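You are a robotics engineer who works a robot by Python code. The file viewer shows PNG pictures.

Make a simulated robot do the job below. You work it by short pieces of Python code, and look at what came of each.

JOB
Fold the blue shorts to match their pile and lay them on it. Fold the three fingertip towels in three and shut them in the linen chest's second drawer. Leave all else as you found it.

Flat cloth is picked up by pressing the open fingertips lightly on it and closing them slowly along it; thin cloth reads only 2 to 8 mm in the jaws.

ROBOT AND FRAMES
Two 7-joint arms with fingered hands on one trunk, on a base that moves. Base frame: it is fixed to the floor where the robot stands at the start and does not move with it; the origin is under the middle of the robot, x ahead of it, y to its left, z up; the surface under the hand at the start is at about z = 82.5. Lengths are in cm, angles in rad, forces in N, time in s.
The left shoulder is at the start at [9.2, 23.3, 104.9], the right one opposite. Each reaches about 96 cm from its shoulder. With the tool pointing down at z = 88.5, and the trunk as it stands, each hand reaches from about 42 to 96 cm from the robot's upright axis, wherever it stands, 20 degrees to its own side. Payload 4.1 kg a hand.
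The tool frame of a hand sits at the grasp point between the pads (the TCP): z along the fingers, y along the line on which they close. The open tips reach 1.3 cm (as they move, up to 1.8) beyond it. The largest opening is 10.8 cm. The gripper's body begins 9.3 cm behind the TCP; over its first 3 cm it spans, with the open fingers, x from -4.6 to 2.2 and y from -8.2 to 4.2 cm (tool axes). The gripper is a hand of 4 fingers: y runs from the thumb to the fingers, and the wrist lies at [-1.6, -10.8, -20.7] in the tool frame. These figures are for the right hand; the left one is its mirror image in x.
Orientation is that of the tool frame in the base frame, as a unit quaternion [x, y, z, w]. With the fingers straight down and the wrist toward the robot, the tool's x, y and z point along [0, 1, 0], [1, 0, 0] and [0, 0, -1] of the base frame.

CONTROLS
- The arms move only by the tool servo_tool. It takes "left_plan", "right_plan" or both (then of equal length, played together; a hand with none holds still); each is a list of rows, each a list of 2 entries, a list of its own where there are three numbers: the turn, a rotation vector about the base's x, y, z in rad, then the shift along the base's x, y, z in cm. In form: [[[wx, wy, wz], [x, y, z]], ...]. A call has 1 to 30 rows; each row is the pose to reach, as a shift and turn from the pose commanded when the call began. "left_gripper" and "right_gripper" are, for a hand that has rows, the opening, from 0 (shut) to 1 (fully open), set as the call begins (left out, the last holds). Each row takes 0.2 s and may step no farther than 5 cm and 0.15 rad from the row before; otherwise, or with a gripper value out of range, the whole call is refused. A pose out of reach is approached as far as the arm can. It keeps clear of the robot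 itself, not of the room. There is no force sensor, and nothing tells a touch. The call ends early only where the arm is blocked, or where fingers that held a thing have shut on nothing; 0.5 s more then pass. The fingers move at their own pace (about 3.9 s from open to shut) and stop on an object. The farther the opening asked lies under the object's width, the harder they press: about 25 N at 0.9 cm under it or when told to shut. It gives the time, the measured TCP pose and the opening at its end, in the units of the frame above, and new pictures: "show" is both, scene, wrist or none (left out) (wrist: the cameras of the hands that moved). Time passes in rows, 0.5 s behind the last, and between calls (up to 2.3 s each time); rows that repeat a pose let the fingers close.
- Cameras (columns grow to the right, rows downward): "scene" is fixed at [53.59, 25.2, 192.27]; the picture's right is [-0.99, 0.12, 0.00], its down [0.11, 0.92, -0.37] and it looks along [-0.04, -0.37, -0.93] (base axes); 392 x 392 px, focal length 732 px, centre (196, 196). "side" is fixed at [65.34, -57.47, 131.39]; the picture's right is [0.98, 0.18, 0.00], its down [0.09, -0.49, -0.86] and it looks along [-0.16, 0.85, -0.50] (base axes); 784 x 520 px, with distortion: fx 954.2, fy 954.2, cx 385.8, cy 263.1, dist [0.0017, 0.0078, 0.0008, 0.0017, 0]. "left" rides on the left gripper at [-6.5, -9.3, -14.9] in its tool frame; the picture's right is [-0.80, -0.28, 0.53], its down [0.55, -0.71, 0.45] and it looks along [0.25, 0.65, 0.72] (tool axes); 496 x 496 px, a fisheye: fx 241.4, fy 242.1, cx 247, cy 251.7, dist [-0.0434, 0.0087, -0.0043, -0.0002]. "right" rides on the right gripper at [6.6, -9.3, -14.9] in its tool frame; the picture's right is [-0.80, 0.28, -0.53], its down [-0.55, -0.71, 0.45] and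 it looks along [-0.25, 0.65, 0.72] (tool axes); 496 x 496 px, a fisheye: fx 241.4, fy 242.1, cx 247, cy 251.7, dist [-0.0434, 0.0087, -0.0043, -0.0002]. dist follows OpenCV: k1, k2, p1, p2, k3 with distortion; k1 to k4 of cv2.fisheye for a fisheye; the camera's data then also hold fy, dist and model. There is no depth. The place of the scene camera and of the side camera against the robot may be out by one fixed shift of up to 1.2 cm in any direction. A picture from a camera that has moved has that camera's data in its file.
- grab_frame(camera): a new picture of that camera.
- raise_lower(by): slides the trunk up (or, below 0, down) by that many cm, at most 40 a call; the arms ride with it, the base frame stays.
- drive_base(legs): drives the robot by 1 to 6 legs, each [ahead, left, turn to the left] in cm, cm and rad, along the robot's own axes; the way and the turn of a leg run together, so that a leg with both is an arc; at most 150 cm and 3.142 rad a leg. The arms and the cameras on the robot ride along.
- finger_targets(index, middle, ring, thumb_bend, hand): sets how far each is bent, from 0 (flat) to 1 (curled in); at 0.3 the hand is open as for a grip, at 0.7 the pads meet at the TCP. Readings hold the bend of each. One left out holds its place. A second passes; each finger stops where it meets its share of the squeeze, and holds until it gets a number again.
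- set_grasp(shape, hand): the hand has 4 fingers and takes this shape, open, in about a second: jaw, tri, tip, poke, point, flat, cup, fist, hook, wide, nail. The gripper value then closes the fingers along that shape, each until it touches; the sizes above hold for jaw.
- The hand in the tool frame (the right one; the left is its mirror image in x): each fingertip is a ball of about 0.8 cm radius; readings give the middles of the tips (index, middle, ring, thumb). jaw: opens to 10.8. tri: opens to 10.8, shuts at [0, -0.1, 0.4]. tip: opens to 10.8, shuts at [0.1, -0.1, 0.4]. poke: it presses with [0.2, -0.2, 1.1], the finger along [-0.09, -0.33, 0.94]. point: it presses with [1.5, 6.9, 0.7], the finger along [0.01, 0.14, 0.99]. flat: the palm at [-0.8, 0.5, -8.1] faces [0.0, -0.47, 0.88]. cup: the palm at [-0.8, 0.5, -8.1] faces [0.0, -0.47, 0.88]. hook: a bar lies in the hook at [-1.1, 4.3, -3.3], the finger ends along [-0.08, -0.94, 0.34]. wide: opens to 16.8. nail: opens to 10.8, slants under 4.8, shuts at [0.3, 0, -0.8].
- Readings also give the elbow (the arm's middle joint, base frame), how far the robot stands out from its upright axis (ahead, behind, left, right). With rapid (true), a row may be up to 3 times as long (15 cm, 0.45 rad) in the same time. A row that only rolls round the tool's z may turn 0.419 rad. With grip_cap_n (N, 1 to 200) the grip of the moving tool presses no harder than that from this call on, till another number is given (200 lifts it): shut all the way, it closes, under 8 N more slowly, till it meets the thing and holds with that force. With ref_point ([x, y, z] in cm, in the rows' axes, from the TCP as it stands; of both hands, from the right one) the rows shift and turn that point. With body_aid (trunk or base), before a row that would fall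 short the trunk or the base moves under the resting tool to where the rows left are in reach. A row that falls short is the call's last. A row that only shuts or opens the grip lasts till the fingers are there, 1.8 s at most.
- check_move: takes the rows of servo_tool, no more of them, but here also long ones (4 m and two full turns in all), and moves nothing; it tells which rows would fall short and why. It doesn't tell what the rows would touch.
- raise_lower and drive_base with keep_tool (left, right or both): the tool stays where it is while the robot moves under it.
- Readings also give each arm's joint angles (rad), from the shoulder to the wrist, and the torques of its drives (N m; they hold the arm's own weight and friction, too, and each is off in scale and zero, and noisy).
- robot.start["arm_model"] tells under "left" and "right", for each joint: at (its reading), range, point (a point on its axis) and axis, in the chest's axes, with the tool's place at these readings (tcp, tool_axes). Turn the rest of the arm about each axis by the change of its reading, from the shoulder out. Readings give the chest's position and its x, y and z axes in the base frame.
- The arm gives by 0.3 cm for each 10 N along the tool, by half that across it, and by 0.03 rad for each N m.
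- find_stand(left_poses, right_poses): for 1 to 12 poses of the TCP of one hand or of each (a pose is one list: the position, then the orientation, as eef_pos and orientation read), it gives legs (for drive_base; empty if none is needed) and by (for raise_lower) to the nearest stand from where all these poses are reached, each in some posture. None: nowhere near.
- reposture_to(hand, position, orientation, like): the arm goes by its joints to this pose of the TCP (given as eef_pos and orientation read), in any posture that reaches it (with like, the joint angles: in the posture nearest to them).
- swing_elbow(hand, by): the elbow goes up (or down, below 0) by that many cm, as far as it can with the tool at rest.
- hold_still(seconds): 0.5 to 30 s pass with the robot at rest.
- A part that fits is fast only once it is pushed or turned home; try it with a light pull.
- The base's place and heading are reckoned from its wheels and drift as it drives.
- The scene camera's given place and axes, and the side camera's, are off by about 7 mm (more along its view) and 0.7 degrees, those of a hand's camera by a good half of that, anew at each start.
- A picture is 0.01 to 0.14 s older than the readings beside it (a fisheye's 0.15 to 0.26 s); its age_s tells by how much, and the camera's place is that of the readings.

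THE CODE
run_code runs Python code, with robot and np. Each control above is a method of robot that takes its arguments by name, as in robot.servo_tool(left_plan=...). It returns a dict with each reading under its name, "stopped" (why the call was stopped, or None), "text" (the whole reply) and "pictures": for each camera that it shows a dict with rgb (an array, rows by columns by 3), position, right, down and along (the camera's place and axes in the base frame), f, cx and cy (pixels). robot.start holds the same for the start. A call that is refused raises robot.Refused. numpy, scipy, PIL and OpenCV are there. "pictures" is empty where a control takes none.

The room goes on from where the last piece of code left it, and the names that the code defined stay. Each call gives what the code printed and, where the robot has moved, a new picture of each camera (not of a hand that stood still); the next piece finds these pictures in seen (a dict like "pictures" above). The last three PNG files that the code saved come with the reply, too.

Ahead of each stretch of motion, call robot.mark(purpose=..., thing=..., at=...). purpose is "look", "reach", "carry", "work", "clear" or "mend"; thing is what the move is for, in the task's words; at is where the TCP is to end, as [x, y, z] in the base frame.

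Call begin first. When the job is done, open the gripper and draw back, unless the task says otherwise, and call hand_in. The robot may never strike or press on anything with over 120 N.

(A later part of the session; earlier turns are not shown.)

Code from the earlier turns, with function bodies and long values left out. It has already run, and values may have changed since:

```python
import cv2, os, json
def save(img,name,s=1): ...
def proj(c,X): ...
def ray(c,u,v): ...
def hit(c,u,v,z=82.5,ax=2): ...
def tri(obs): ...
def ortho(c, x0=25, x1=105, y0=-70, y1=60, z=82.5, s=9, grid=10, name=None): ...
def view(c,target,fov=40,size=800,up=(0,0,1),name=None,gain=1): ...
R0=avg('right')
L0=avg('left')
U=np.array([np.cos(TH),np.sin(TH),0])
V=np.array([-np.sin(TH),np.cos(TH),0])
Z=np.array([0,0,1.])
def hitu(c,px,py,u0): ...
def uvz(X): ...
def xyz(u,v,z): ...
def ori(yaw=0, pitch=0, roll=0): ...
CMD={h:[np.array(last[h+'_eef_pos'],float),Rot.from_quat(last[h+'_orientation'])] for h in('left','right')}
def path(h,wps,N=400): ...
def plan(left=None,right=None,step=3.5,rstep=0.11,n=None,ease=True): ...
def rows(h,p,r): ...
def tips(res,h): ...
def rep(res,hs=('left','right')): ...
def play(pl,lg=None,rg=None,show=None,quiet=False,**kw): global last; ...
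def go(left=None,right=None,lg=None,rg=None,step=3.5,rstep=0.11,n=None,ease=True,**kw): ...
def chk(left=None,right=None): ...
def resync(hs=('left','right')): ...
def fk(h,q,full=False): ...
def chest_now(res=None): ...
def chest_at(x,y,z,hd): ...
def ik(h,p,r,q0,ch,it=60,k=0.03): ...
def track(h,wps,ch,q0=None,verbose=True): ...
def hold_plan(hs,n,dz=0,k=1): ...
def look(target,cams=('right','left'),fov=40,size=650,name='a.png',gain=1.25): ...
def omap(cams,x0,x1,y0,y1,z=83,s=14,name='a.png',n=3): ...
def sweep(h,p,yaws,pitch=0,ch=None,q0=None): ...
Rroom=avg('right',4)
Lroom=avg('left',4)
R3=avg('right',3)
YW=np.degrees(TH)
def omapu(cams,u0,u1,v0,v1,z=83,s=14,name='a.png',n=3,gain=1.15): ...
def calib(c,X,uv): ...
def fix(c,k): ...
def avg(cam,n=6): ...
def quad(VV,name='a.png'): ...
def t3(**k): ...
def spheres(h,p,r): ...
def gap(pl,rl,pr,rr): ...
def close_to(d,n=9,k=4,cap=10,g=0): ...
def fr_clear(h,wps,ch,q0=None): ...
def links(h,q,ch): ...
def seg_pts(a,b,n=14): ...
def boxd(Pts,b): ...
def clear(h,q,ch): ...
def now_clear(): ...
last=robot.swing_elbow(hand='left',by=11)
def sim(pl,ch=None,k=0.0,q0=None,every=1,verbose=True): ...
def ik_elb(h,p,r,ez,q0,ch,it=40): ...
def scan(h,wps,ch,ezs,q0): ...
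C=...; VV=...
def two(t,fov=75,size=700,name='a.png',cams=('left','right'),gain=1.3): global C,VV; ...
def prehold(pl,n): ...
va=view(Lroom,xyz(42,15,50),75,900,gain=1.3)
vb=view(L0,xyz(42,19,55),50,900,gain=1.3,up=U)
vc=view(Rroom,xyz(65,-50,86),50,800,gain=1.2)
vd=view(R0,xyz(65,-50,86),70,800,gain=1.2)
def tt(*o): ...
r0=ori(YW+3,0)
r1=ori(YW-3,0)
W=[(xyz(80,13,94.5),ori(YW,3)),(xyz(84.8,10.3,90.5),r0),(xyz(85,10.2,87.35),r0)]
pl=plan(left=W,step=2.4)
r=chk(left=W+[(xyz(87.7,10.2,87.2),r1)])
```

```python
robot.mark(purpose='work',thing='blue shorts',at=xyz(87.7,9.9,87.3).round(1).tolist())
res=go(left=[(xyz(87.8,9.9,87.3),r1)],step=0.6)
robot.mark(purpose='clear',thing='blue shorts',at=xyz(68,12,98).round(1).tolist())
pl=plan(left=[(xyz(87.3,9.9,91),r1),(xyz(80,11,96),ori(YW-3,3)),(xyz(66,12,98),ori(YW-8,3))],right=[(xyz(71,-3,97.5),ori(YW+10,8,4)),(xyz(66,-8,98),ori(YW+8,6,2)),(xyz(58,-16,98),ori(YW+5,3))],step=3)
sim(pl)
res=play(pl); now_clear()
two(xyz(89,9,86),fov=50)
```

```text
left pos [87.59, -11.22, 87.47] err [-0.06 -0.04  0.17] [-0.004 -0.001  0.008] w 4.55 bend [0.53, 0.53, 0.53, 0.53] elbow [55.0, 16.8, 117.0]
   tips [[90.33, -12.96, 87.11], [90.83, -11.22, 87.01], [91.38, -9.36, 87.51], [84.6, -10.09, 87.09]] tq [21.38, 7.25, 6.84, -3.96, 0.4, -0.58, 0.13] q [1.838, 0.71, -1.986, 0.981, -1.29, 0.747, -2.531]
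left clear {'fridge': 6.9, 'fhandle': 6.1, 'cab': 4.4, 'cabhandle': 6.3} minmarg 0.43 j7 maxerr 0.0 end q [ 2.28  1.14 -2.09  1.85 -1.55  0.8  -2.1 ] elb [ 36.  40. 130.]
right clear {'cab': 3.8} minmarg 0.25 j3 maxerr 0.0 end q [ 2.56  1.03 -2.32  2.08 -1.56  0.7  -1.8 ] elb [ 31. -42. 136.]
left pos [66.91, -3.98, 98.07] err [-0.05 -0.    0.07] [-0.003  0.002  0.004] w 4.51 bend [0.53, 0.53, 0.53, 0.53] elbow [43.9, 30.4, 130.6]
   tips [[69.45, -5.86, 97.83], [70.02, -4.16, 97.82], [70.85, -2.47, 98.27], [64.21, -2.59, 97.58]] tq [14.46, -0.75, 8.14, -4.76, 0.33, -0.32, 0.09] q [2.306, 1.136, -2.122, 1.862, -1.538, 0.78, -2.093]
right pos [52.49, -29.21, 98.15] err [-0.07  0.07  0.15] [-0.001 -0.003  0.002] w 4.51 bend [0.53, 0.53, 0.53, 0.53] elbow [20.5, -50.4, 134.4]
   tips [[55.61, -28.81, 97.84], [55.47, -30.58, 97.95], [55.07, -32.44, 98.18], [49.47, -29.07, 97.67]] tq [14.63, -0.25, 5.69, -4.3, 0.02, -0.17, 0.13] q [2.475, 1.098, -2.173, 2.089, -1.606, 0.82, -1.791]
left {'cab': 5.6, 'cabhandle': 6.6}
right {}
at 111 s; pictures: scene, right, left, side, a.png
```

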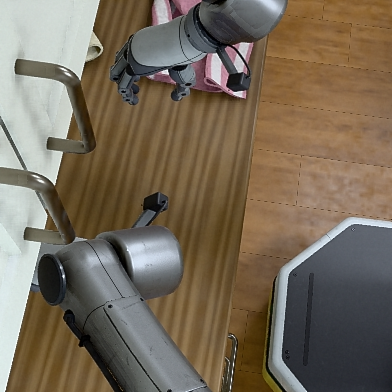

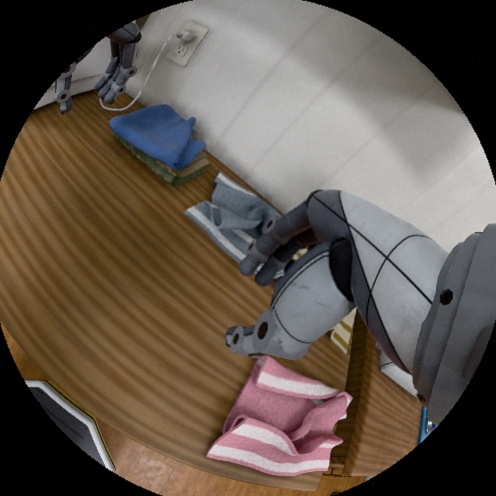

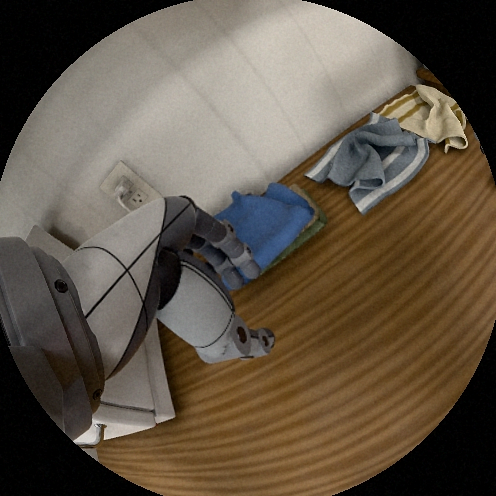

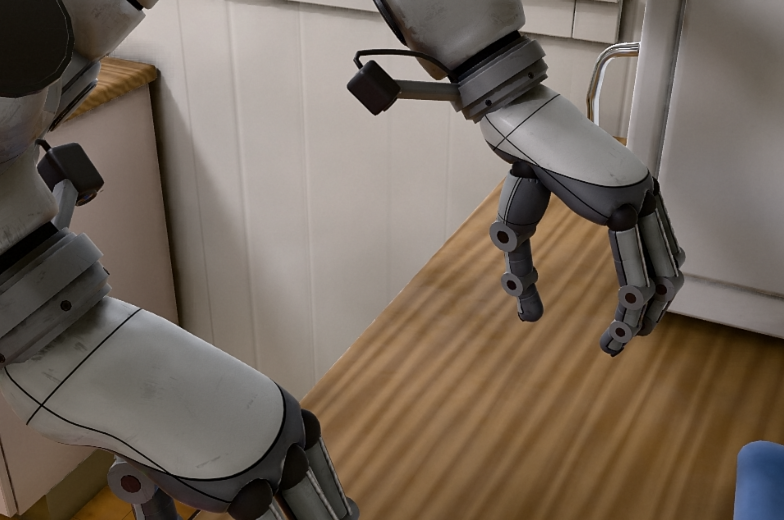

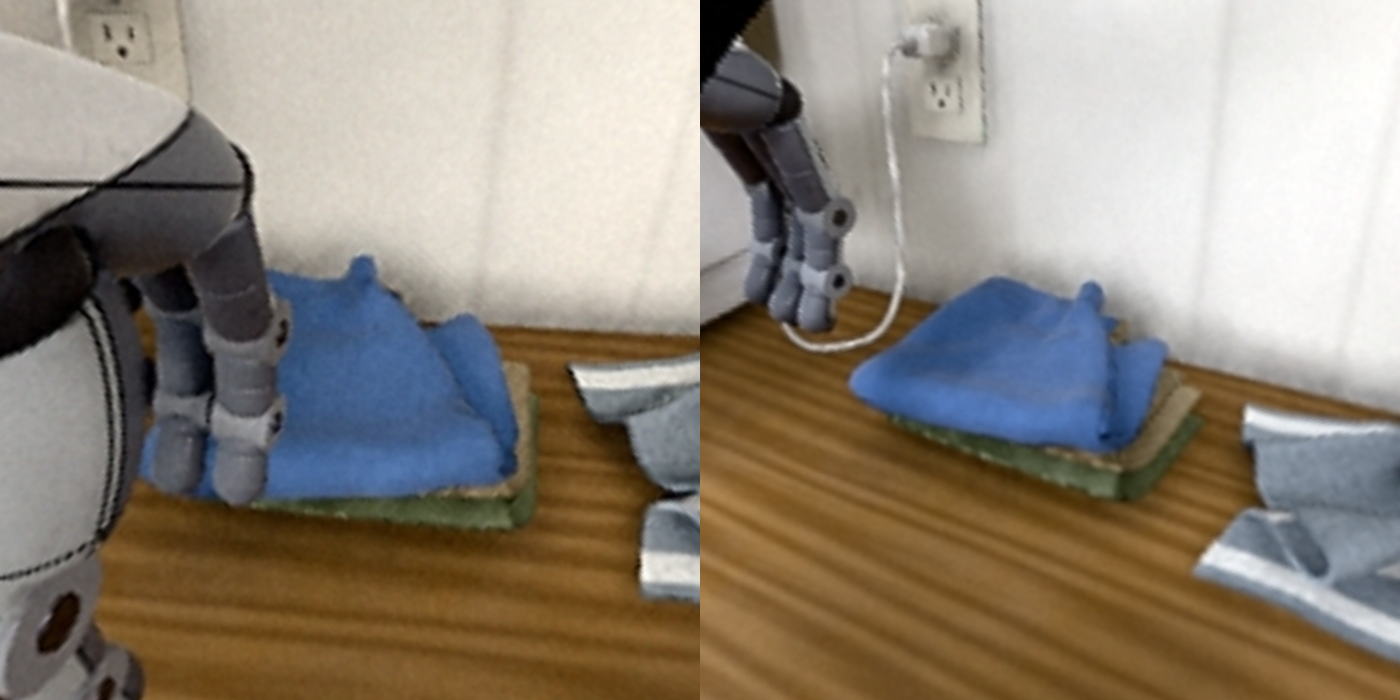

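```python
print('near-left',t3(left=(142,470),right=(851-700,383)),'near-right',t3(left=(512,474),right=(1108-700,448)))
print('peak',t3(left=(364,256),right=(1092-700,283)),'hem',t3(left=(466,314),right=(1160-700,340)))
print('pile',t3(left=(514,530),right=(1120-700,501)),t3(left=(527,366),right=(1199-700,392)))
print('waist left top by right cam at v=16.5',[uvz(VV['right']['position']+ray(VV['right'],*p)*((16.5-VV['right']['position']@V)/(ray(VV['right'],*p)@V))).round(1) for p in[(297,277),(240,312)]])
Lb=C['left'];Rb=C['right']
omapu([Rb,'scene'],38,68,-57,-20,z=82.9,s=18,name='a.png')
omapu([Lb],66,100,-57,0,z=83,s=20,name='b.png')
view(Rb,xyz(52,-38,83),55,900,name='c.png',gain=1.1);
```

```text
near-left (array([78.3, 17.9, 87. ]), array([0.06, 0.06])) near-right (array([79.3,  0.9, 86.7]), array([0., 0.]))
peak (array([95.4,  8.5, 88.5]), array([0.07, 0.07])) hem (array([92.6,  2.2, 86.4]), array([0.14, 0.14]))
pile (array([79.5,  0.2, 82.7]), array([0.19, 0.19])) (array([90.3, -1.5, 84.5]), array([0.13, 0.13]))
waist left top by right cam at v=16.5 [array([95.2, 16.5, 87.7]), array([86.8, 16.5, 88.4])]
at 111 s; pictures: a.png, b.png, c.png
```

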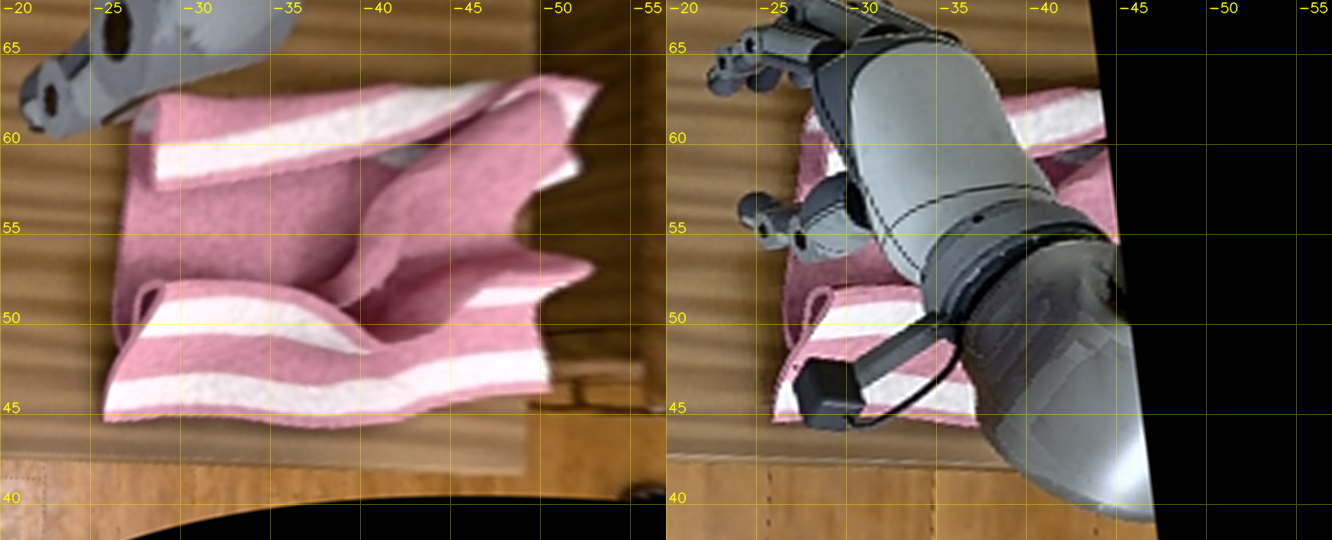

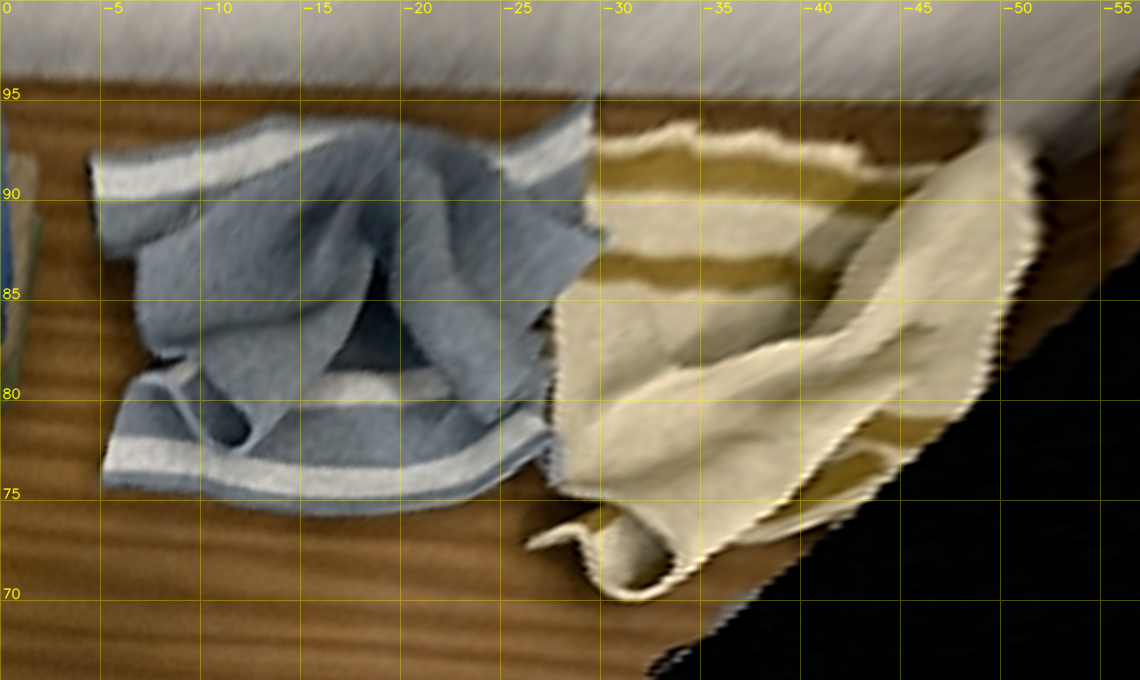

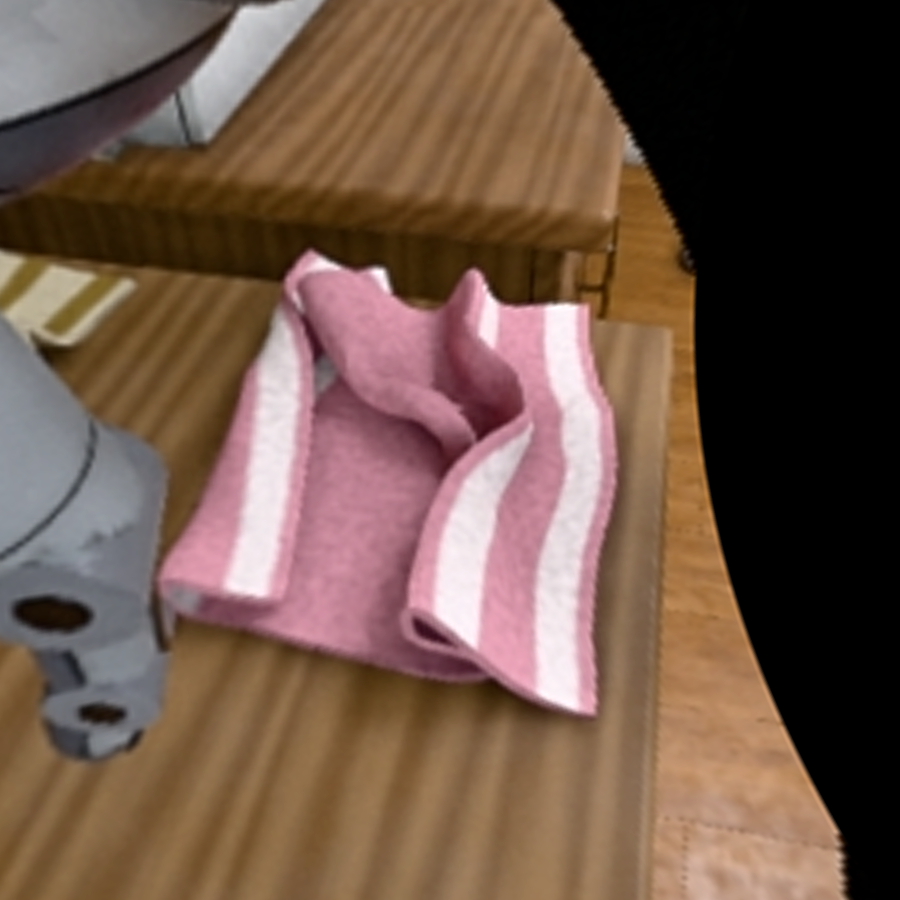

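```python
def floor_map(c,name,u0=-120,u1=60,v0=-160,v1=90,s=4):
    M=np.array([U,V,Z]); c2=dict(c)
    for k in('position','right','down','along'): c2[k]=M@c[k]
    return ortho(c2,u0,u1,v0,v1,z=0,s=s,grid=20,name=name)
floor_map(R3,'a.png'); floor_map(Rroom,'b.png')
view(R3,xyz(-20,-70,20),70,900,name='c.png',gain=1.2);
```

```text
at 111 s; pictures: a.png, b.png, c.png
```

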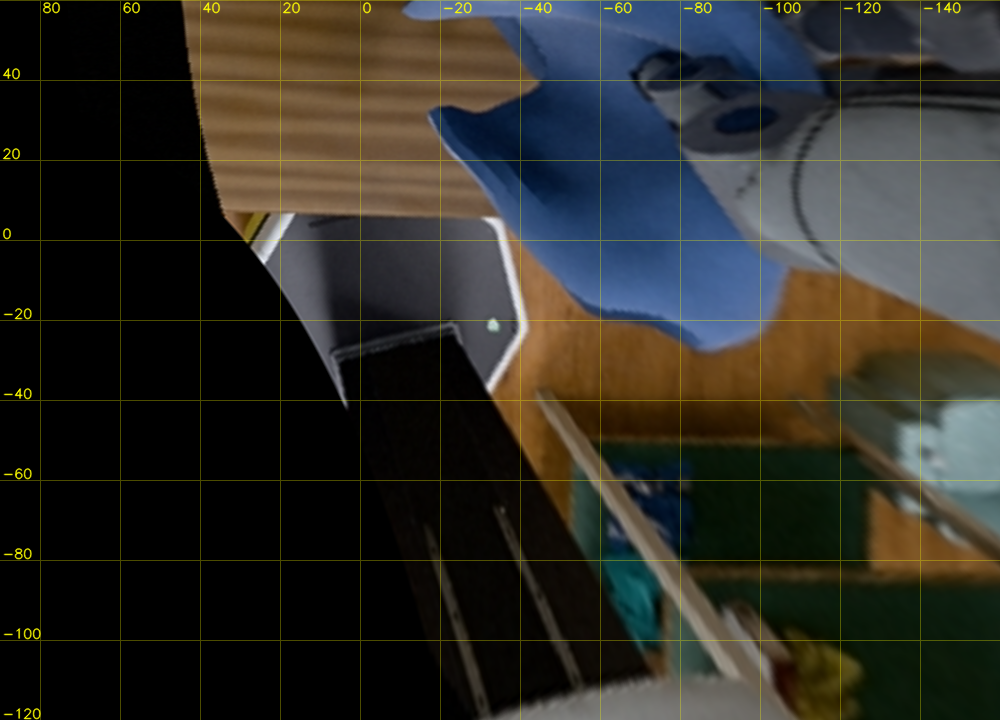

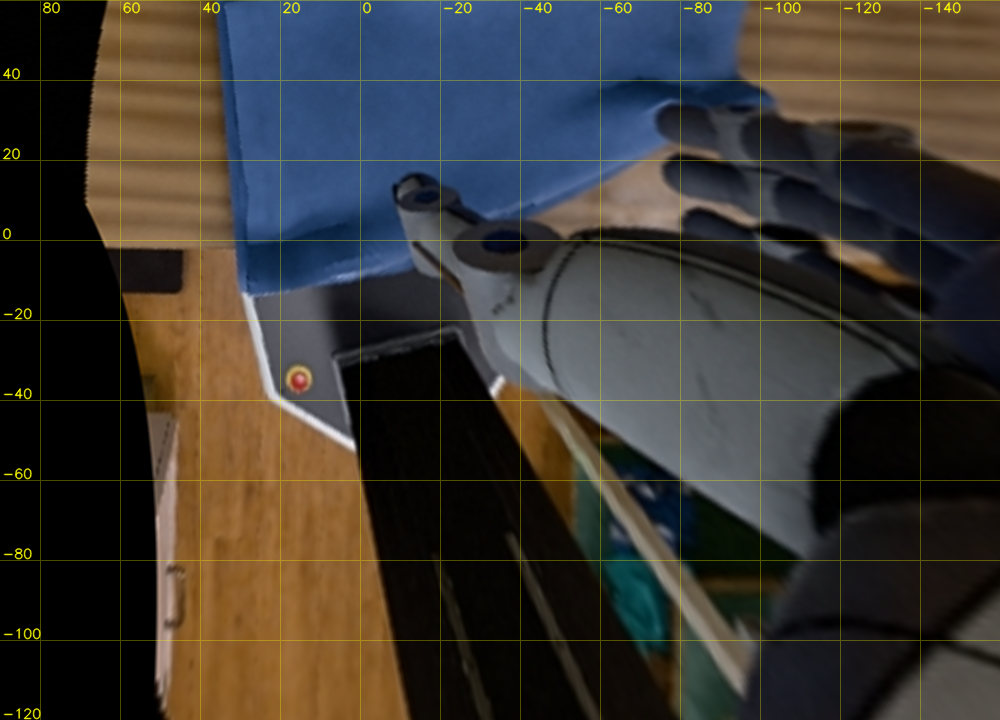

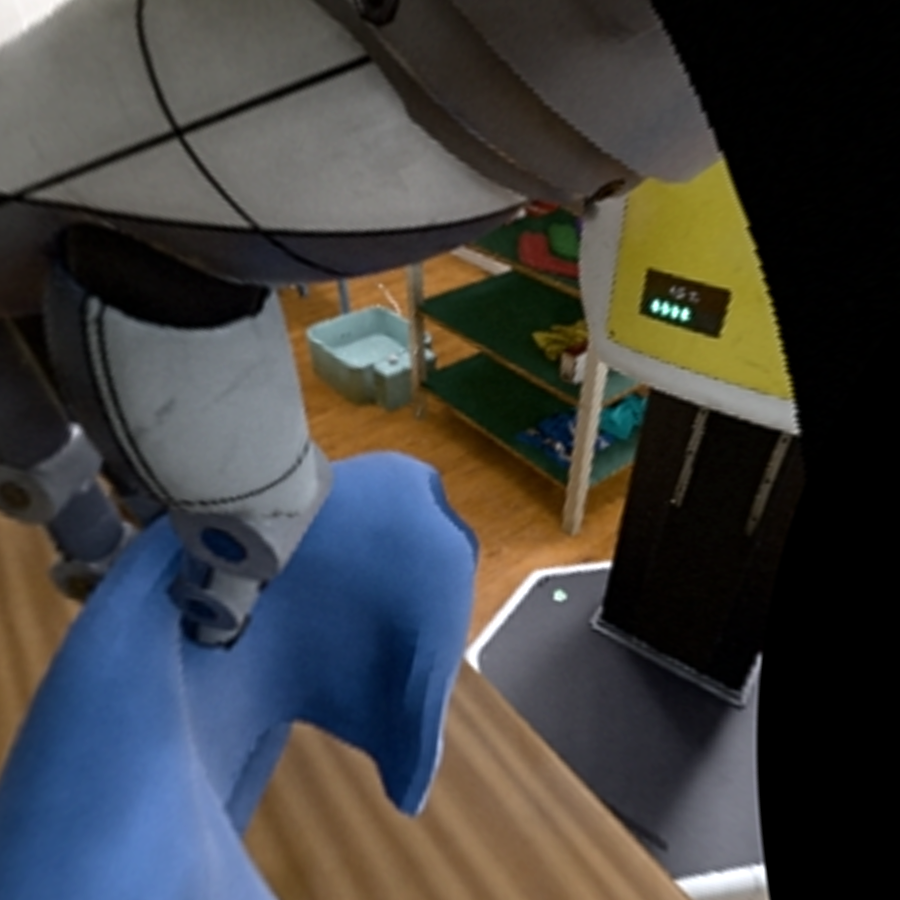

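```python
TH=np.radians(-14.8); U=np.array([np.cos(TH),np.sin(TH),0]); V=np.array([-np.sin(TH),np.cos(TH),0]); YW=np.degrees(TH)
BOX={'fridge':([62,40,82],[98,68,116.5]),'fhandle':([57,43,95],[64,51,112]),'cab':([60.5,-48,133],[98,63,200]),'cabhandle':([56.5,-5,136],[62,26,160]),'counter':([42.7,-50,0],[98,82,82.5]),'wall':([97.5,-300,0],[120,300,250]),'table':([45,-200,78],[98,-54,86]),'oven':([71,-100,86],[98,-56.5,112])}
def base_uv(): 
    x,y,hd=last['robot x, y, heading']; return uvz([x,y,0])[:2].round(1),round(np.degrees(hd)-YW,1)
def drive_to(u,v,**kw):
    global last
    x,y,hd=last['robot x, y, heading']; d=xyz(u,v,0)-np.array([x,y,0]); dh=TH-hd; m=hd+dh/2
    leg=[d[0]*np.cos(m)+d[1]*np.sin(m),-d[0]*np.sin(m)+d[1]*np.cos(m),dh]
    last=robot.drive_base(legs=[leg],**kw); resync()
    for h in CMD: CMD[h][0]=CMD[h][0]+np.array([0.05,0,-0.07])
    print('base',base_uv(),last['stopped']); return last
print(base_uv())
b=xyz(-4,-20,0); chn=chest_at(b[0]+0.3,b[1],102.6,YW)
rlA=ori(YW-50,0); rrA=ori(YW+30,0)
scan('left',[(xyz(46,-26.5,84),rlA),(xyz(44,-20,112),ori(YW-25,0)),(xyz(39,-11,105),ori(YW-20,0)),(xyz(70,-11,92),ori(YW-20,0))],chn,(108,115,122,128),[1.8,1,-1.6,2,-1.8,0.8,-2.2])
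scan('right',[(xyz(48,-48,84),rrA),(xyz(44,-42,112),ori(YW+20,0)),(xyz(39,-33,105),ori(YW+20,0)),(xyz(70,-33,92),ori(YW+20,0))],chn,(108,115,122,128),[1.8,1,-1.6,2,-1.8,0.8,-2.2])
robot.mark(purpose='reach',thing='pink fingertip towel',at=xyz(46,-26.5,84).round(1).tolist())
drive_to(-4,-20); rep(last); now_clear()
```

```text
(array([ 5. , -3.1]), np.float64(0.6))
l [ 46. -26.  84.]  | 108: m0.58(j4) j6 1.05 c8.0 | 115: m0.59(j4) j6 0.84 c8.0 | 122: m0.59(j4) j6 0.61 c8.0 | 128: m0.51(j3) j6 0.37 c8.0
l [ 44. -20. 112.]  | 108: m-0.22(j6) j6 2.23 c8.0 | 115: m0.10(j6) j6 1.91 c8.0 | 122: m0.39(j6) j6 1.62 c8.0 | 128: m0.64(j6) j6 1.37 c8.0
l [ 39. -11. 105.]  | 108: m-0.03(j6) j6 2.04 c8.0 | 115: m0.27(j6) j6 1.74 c8.0 | 122: m0.34(j4) j6 1.46 c8.0 | 128: m0.33(j4) j6 1.22 c8.0
l [ 70. -11.  92.]  | 108: m0.33(j7) j6 1.18 c8.0 | 115: m0.37(j7) j6 0.95 c8.0 | 122: m0.31(j7) j6 0.68 c8.0 | 128: m-0.02(j7) j6 0.38 c8.0
r [ 48. -48.  84.]  | 108: m0.15(j7) j6 0.87 c8.0 | 115: m0.17(j7) j6 0.65 c8.0 | 122: m0.15(j7) j6 0.40 c8.0 | 128: m-0.28(j3) j6 0.10 c8.0
r [ 44. -42. 112.]  | 108: m-0.02(j6) j6 2.03 c8.0 | 115: m0.33(j6) j6 1.67 c8.0 | 122: m0.43(j7) j6 1.37 c8.0 | 128: m0.34(j7) j6 1.12 c8.0
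r [ 39. -33. 105.]  | 108: m0.04(j6) j6 1.96 c8.0 | 115: m0.32(j4) j6 1.66 c8.0 | 122: m0.31(j4) j6 1.38 c8.0 | 128: m0.30(j4) j6 1.13 c8.0
r [ 70. -33.  92.]  | 108: m0.27(j7) j6 1.16 c8.0 | 115: m0.30(j7) j6 0.92 c8.0 | 122: m0.22(j7) j6 0.65 c8.0 | 128: m-0.14(j7) j6 0.36 c8.0
base (array([ -3.6, -19.7]), np.float64(-0.2)) None
left pos [53.84, -18.97, 98.14] err [-0.05  0.    0.07] [0. 0. 0.] w 4.51 bend [0.53, 0.53, 0.53, 0.53] elbow [31.3, 15.8, 130.6]
   tips [[56.36, -20.89, 97.9], [56.94, -19.19, 97.89], [57.8, -17.51, 98.35], [51.16, -17.54, 97.65]] tq [14.69, -0.28, 7.88, -4.9, 0.23, -0.28, 0.05] q [2.306, 1.136, -2.122, 1.862, -1.538, 0.78, -2.093]
right pos [39.12, -43.98, 98.14] err [-0.05  0.    0.07] [0. 0. 0.] w 4.51 bend [0.53, 0.53, 0.53, 0.53] elbow [7.0, -64.8, 134.4]
   tips [[42.24, -43.62, 97.83], [42.09, -45.39, 97.94], [41.66, -47.24, 98.17], [36.1, -43.8, 97.66]] tq [14.21, -0.11, 5.51, -4.41, -0.04, -0.31, 0.12] q [2.475, 1.098, -2.173, 2.089, -1.607, 0.819, -1.787]
left {}
right {}
at 113 s; pictures: scene, right, left, side
```

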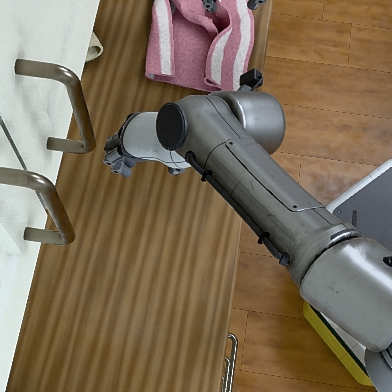

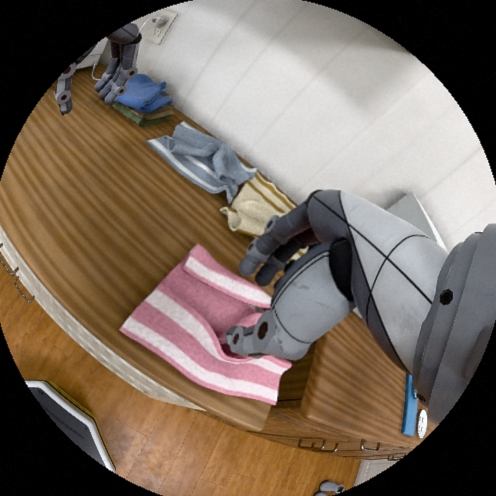

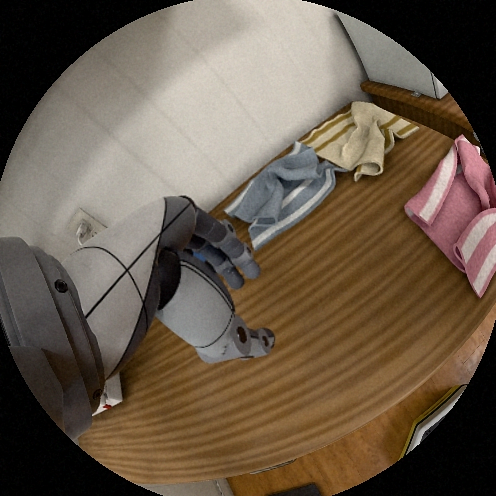

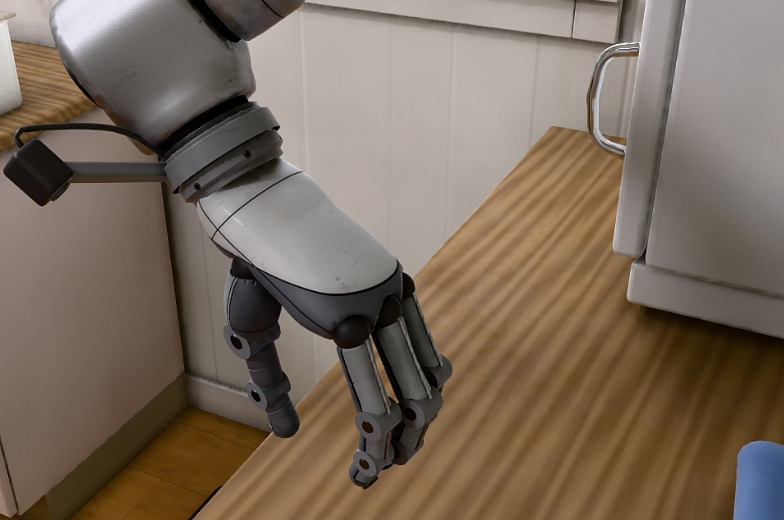

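```python
C={k:avg(k,4) for k in('left','right','scene')}
Lc,Rc=C['left'],C['right']
omapu([C['right'],C['left'],C['scene']],38,68,-55,-20,z=82.8,s=15,name='a.png')
two(xyz(80,-28,83),fov=55,size=750,name='b.png')
```

```text
at 113 s; pictures: a.png, b.png
```

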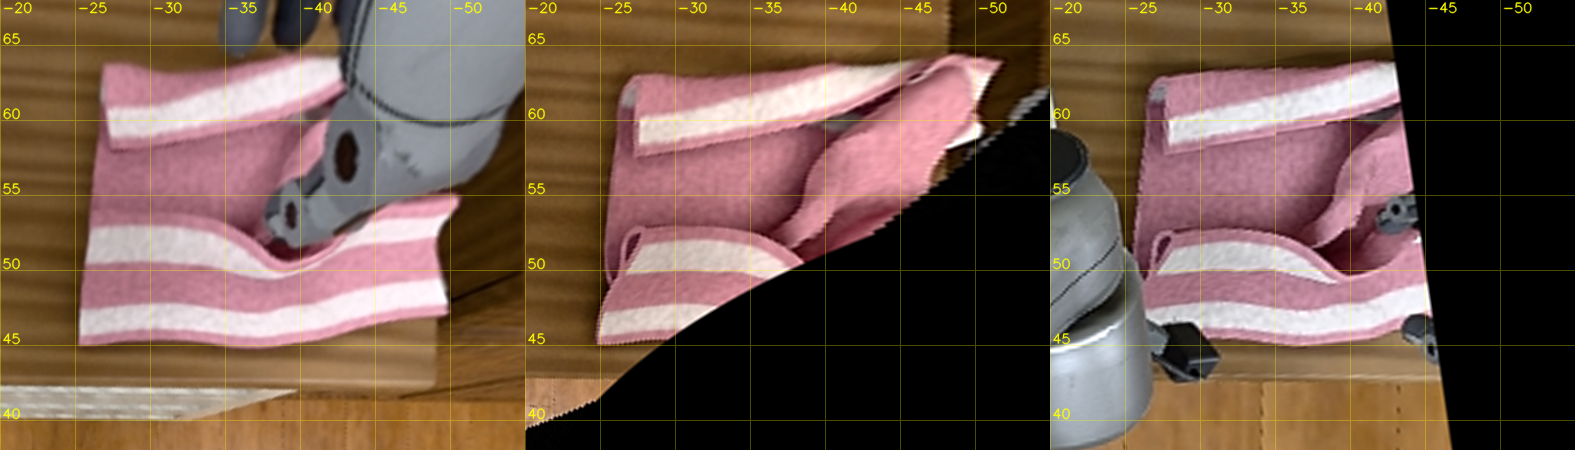

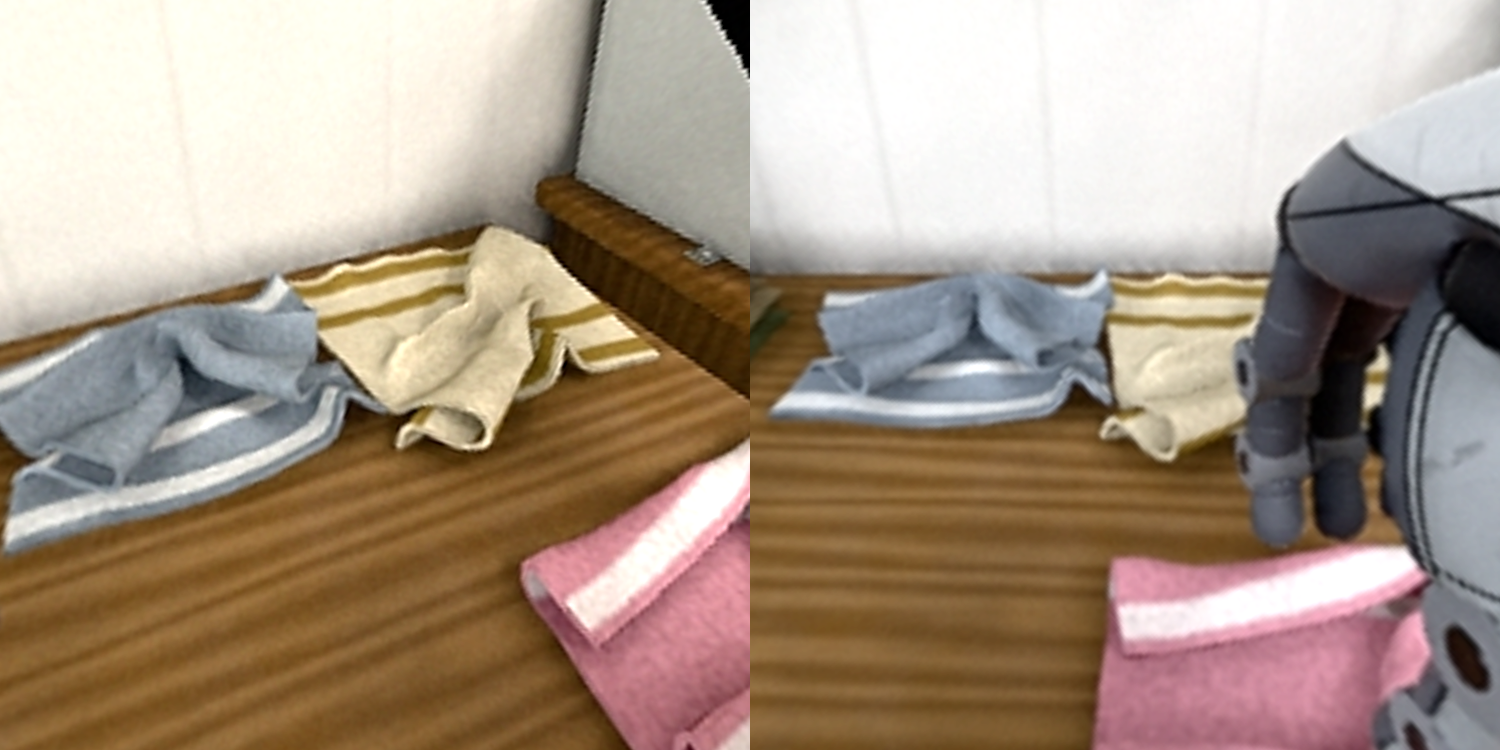

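```python
rlA=ori(YW-52,4); rrA=ori(YW+25,4)
pL=xyz(45.85,-26.6,83.7); pR=xyz(48.3,-46.9,83.7)
Wl=[(xyz(49,-19,94),ori(YW-35,4)),(pL+[0,0,3.5],rlA)]; Wr=[(xyz(48.3,-43,94),ori(YW+18,4)),(pR+[0,0,3.5],rrA)]
r=chk(left=Wl+[(pL,rlA)],right=Wr+[(pR,rrA)])
if 'short' not in r['text']:
    res=go(left=Wl,right=Wr,lg=0.335,rg=0.335,step=3,grip_cap_n=9); now_clear()
    def over(name='a.png',z=82.9,half=9,s=34):
        ims=[]
        for h in('left','right'):
            c=avg(h,3); u,v,_=uvz(CMD[h][0]); M=np.array([U,V,Z]); c2=dict(c)
            for k in('position','right','down','along'): c2[k]=M@c[k]
            c2['rgb']=np.clip(c['rgb']*1.2,0,255)
            u=round(u);v=round(v); im=ortho(c2,u-half,u+half,v-half,v+half,z=z,s=s,grid=2)
            for t in tips(last,h):
                a=uvz(t); cv2.circle(im,(int((v+half-a[1])*s),int((u+half-a[0])*s)),int(.8*s),(0,255,0),1,cv2.LINE_AA)
            ims.append(im)
        save(np.hstack(ims),name)
    over()
```

```text
every row is in reach
left fingertips at the last pose, as now bent (base frame): [[38.1, -40.4, 83.5], [39.7, -39.7, 83.5], [41.4, -39.0, 83.9], [36.7, -34.4, 83.2]]
right fingertips at the last pose, as now bent (base frame): [[37.6, -56.3, 83.5], [38.0, -58.0, 83.5], [38.3, -59.8, 83.8], [31.8, -58.5, 83.2]]
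left pos [37.67, -37.36, 87.15] err [ 0.14  0.07 -0.05] [-0.001  0.008  0.002] w 3.78 bend [0.57, 0.57, 0.56, 0.56] elbow [37.4, 1.1, 127.2]
   tips [[37.94, -40.0, 87.03], [39.6, -39.29, 86.9], [41.21, -38.68, 87.25], [36.78, -34.76, 86.63]] tq [15.7, 7.69, 8.07, -3.38, 0.38, -0.33, 0.16] q [2.131, 0.738, -1.929, 1.972, -1.789, 0.442, -2.117]
right pos [34.85, -57.66, 87.17] err [ 0.13  0.02 -0.03] [0.003 0.003 0.002] w 3.64 bend [0.57, 0.57, 0.56, 0.56] elbow [-2.6, -77.8, 120.8]
   tips [[37.13, -56.35, 86.95], [37.61, -58.2, 87.0], [38.03, -59.93, 87.27], [32.34, -58.3, 86.71]] tq [13.18, -2.21, 7.68, -0.93, 0.61, -0.81, 0.18] q [2.053, 1.585, -2.145, 2.126, -1.677, 0.538, -2.58]
left {}
right {}
at 116 s; pictures: scene, right, left, side, a.png
```

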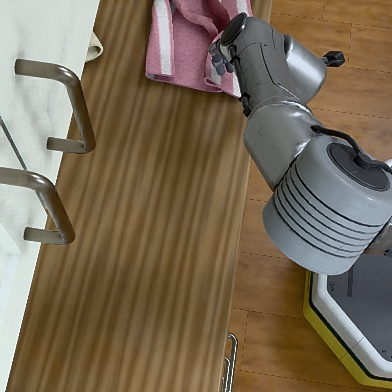

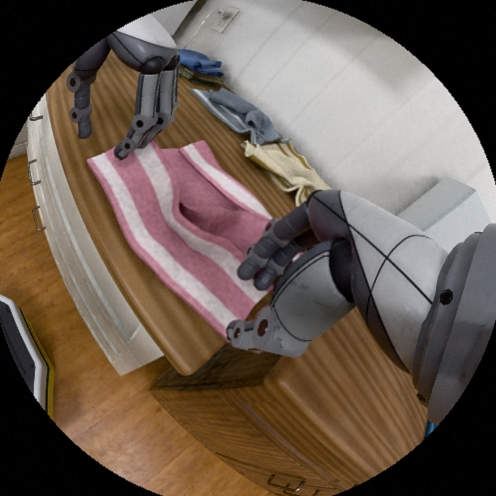

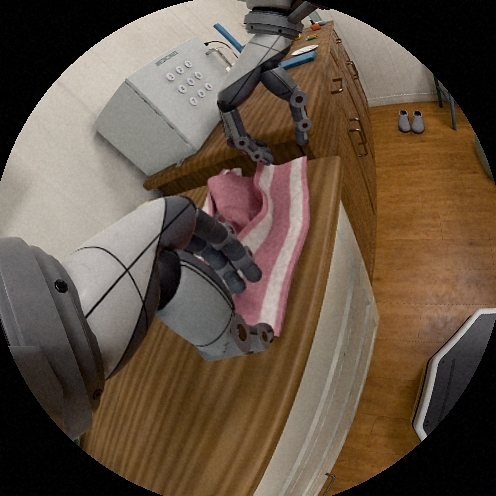

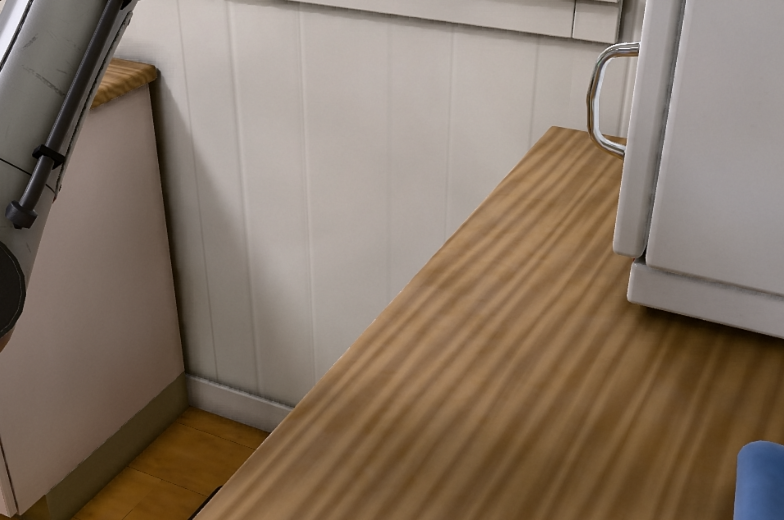

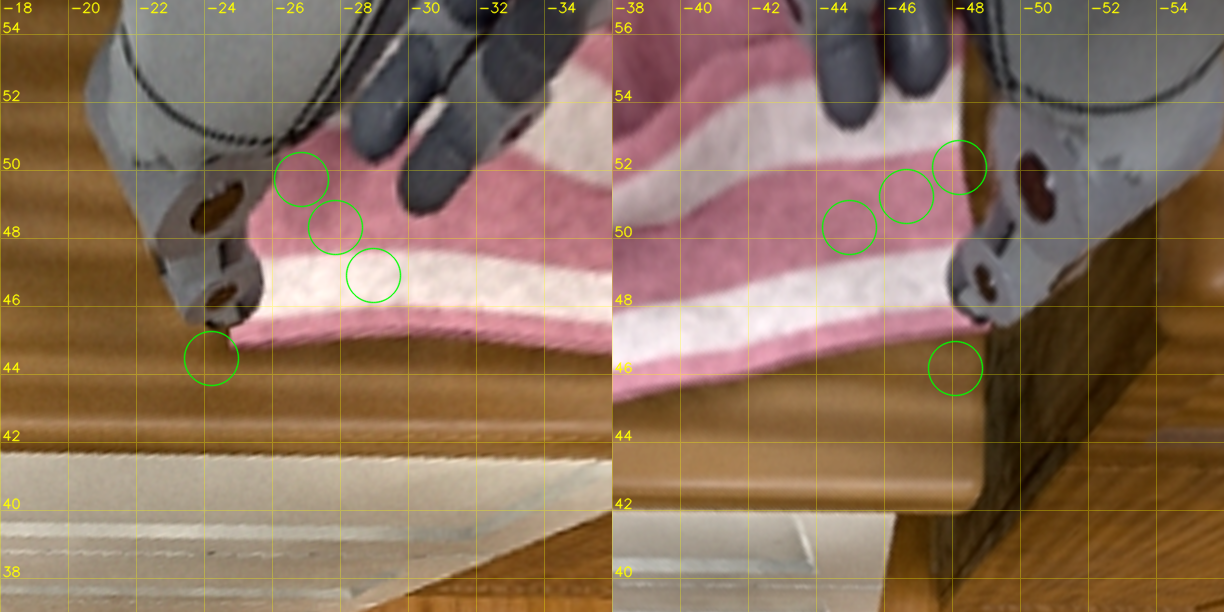

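```python
Ld=avg('left',5);Rd=avg('right',5)
def front_map(c,u,v0,v1,z0,z1,s=4,gain=1.4):
    vs=v1-(np.arange(int((v1-v0)*s))+.5)/s; zs=z1-(np.arange(int((z1-z0)*s))+.5)/s
    X=u*U+vs[None,:,None]*V+zs[:,None,None]*Z
    uv=proj(c,X).astype(np.float32)
    im=cv2.remap(np.ascontiguousarray(c['rgb']).astype(np.uint8),uv[...,0],uv[...,1],cv2.INTER_CUBIC)
    return np.clip(im*gain,0,255).astype(np.uint8)
view(Ld,xyz(45,-100,55),55,900,name='a.png',gain=1.5)
save(np.vstack([front_map(Ld,45,-220,90,0,95),front_map(Rd,45,-220,90,0,95)]),'b.png')
```

```text
at 116 s; pictures: a.png, b.png
```

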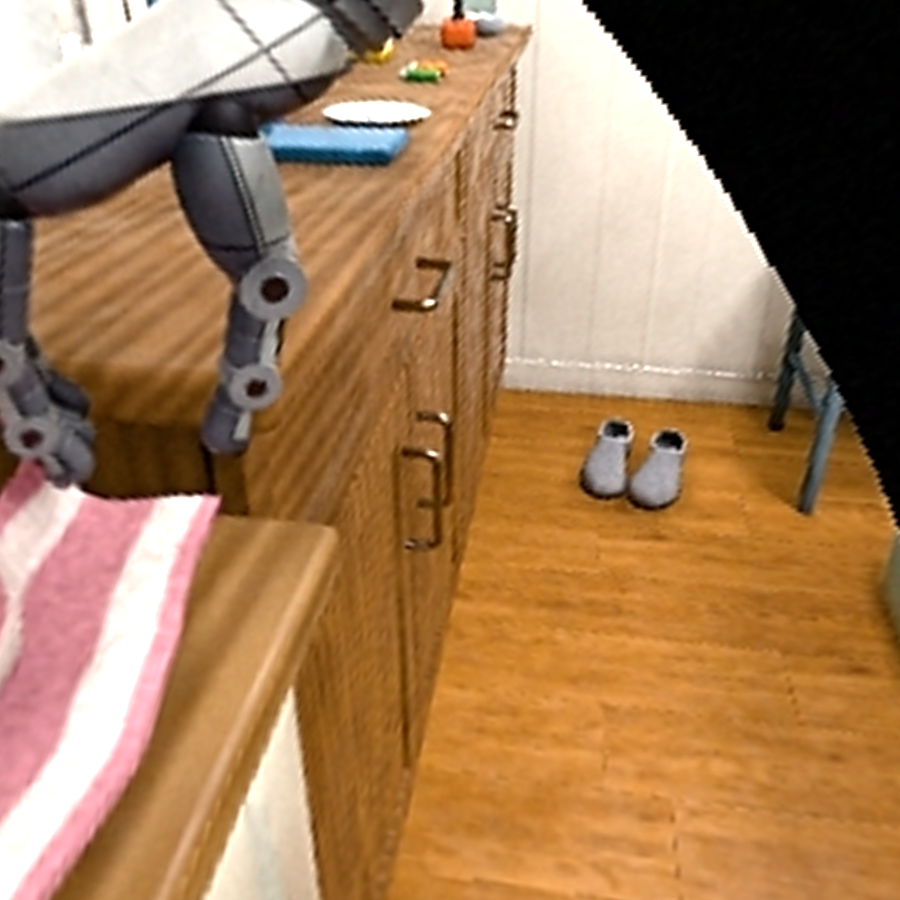

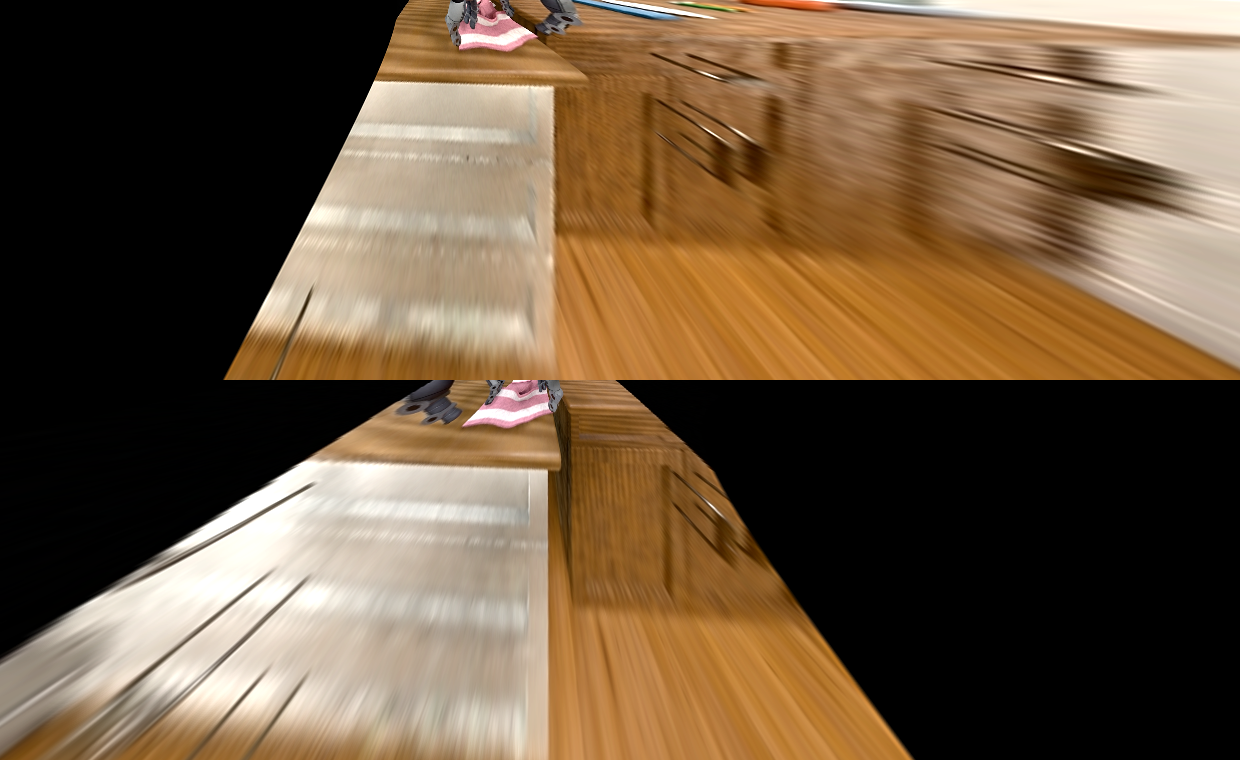

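```python
pL=xyz(45.8,-26.7,83.7); pR=xyz(48.3,-46.8,83.7)
res=go(left=[(pL,rlA)],right=[(pR,rrA)],step=1.4)
e=[last[h+'_eef_pos'][2]-CMD[h][0][2] for h in('left','right')]; print(e)
d={h:(CMD[h][0]+[0,0,min(0,max(-0.3,e[i]-0.28))],CMD[h][1]) for i,h in enumerate(('left','right'))}
res=close_to(d,n=8,k=1,cap=9)
look({'left':CMD['left'][0],'right':CMD['right'][0],'right2':CMD['left'][0],'left2':CMD['right'][0]},fov=36)
```

```text
left pos [37.6, -37.48, 83.97] err [0.14 0.03 0.27] [-0.004  0.001  0.002] w 3.81 bend [0.57, 0.57, 0.56, 0.55] elbow [38.9, 0.0, 124.9]
   tips [[37.87, -40.12, 83.86], [39.53, -39.41, 83.74], [41.24, -38.88, 84.17], [36.75, -34.99, 83.48]] tq [14.31, 3.93, 6.16, -2.19, 0.72, -0.08, 0.03] q [2.058, 0.7, -1.902, 1.983, -1.97, 0.478, -1.97]
right pos [34.82, -57.6, 83.94] err [ 0.08 -0.01  0.24] [0.002 0.002 0.002] w 3.67 bend [0.57, 0.57, 0.56, 0.56] elbow [-0.8, -77.9, 120.3]
   tips [[37.1, -56.29, 83.72], [37.58, -58.14, 83.78], [38.0, -59.87, 84.05], [32.31, -58.24, 83.48]] tq [10.7, -2.75, 5.05, 1.21, 0.72, -0.15, 0.2] q [1.974, 1.545, -2.14, 2.133, -1.826, 0.489, -2.45]
[np.float64(0.269999999999996), np.float64(0.23999999999999488)]
left pos [37.61, -37.53, 84.01] err [ 0.15 -0.02  0.32] [-0.006  0.001 -0.   ] w 0.0 bend [0.67, 0.69, 0.67, 0.7] elbow [38.9, 0.0, 124.9]
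   tips [[36.84, -38.37, 83.53], [38.8, -38.1, 83.73], [40.54, -37.6, 84.03], [37.19, -36.78, 83.54]] tq [14.24, 5.59, 4.76, -1.05, 0.86, 0.25, -0.04] q [2.059, 0.702, -1.902, 1.983, -1.97, 0.476, -1.972]
right pos [34.87, -57.46, 84.03] err [0.13 0.13 0.37] [ 0.005 -0.001  0.002] w 0.0 bend [0.69, 0.7, 0.72, 0.7] elbow [-0.8, -77.9, 120.2]
   tips [[35.07, -56.59, 83.58], [35.53, -58.34, 83.54], [35.4, -60.23, 84.05], [33.57, -57.69, 83.52]] tq [9.49, -1.33, 3.57, -0.07, -0.08, 0.72, -0.01] q [1.974, 1.545, -2.138, 2.135, -1.829, 0.489, -2.442]
at 122 s; pictures: scene, right, left, side, a.png
```

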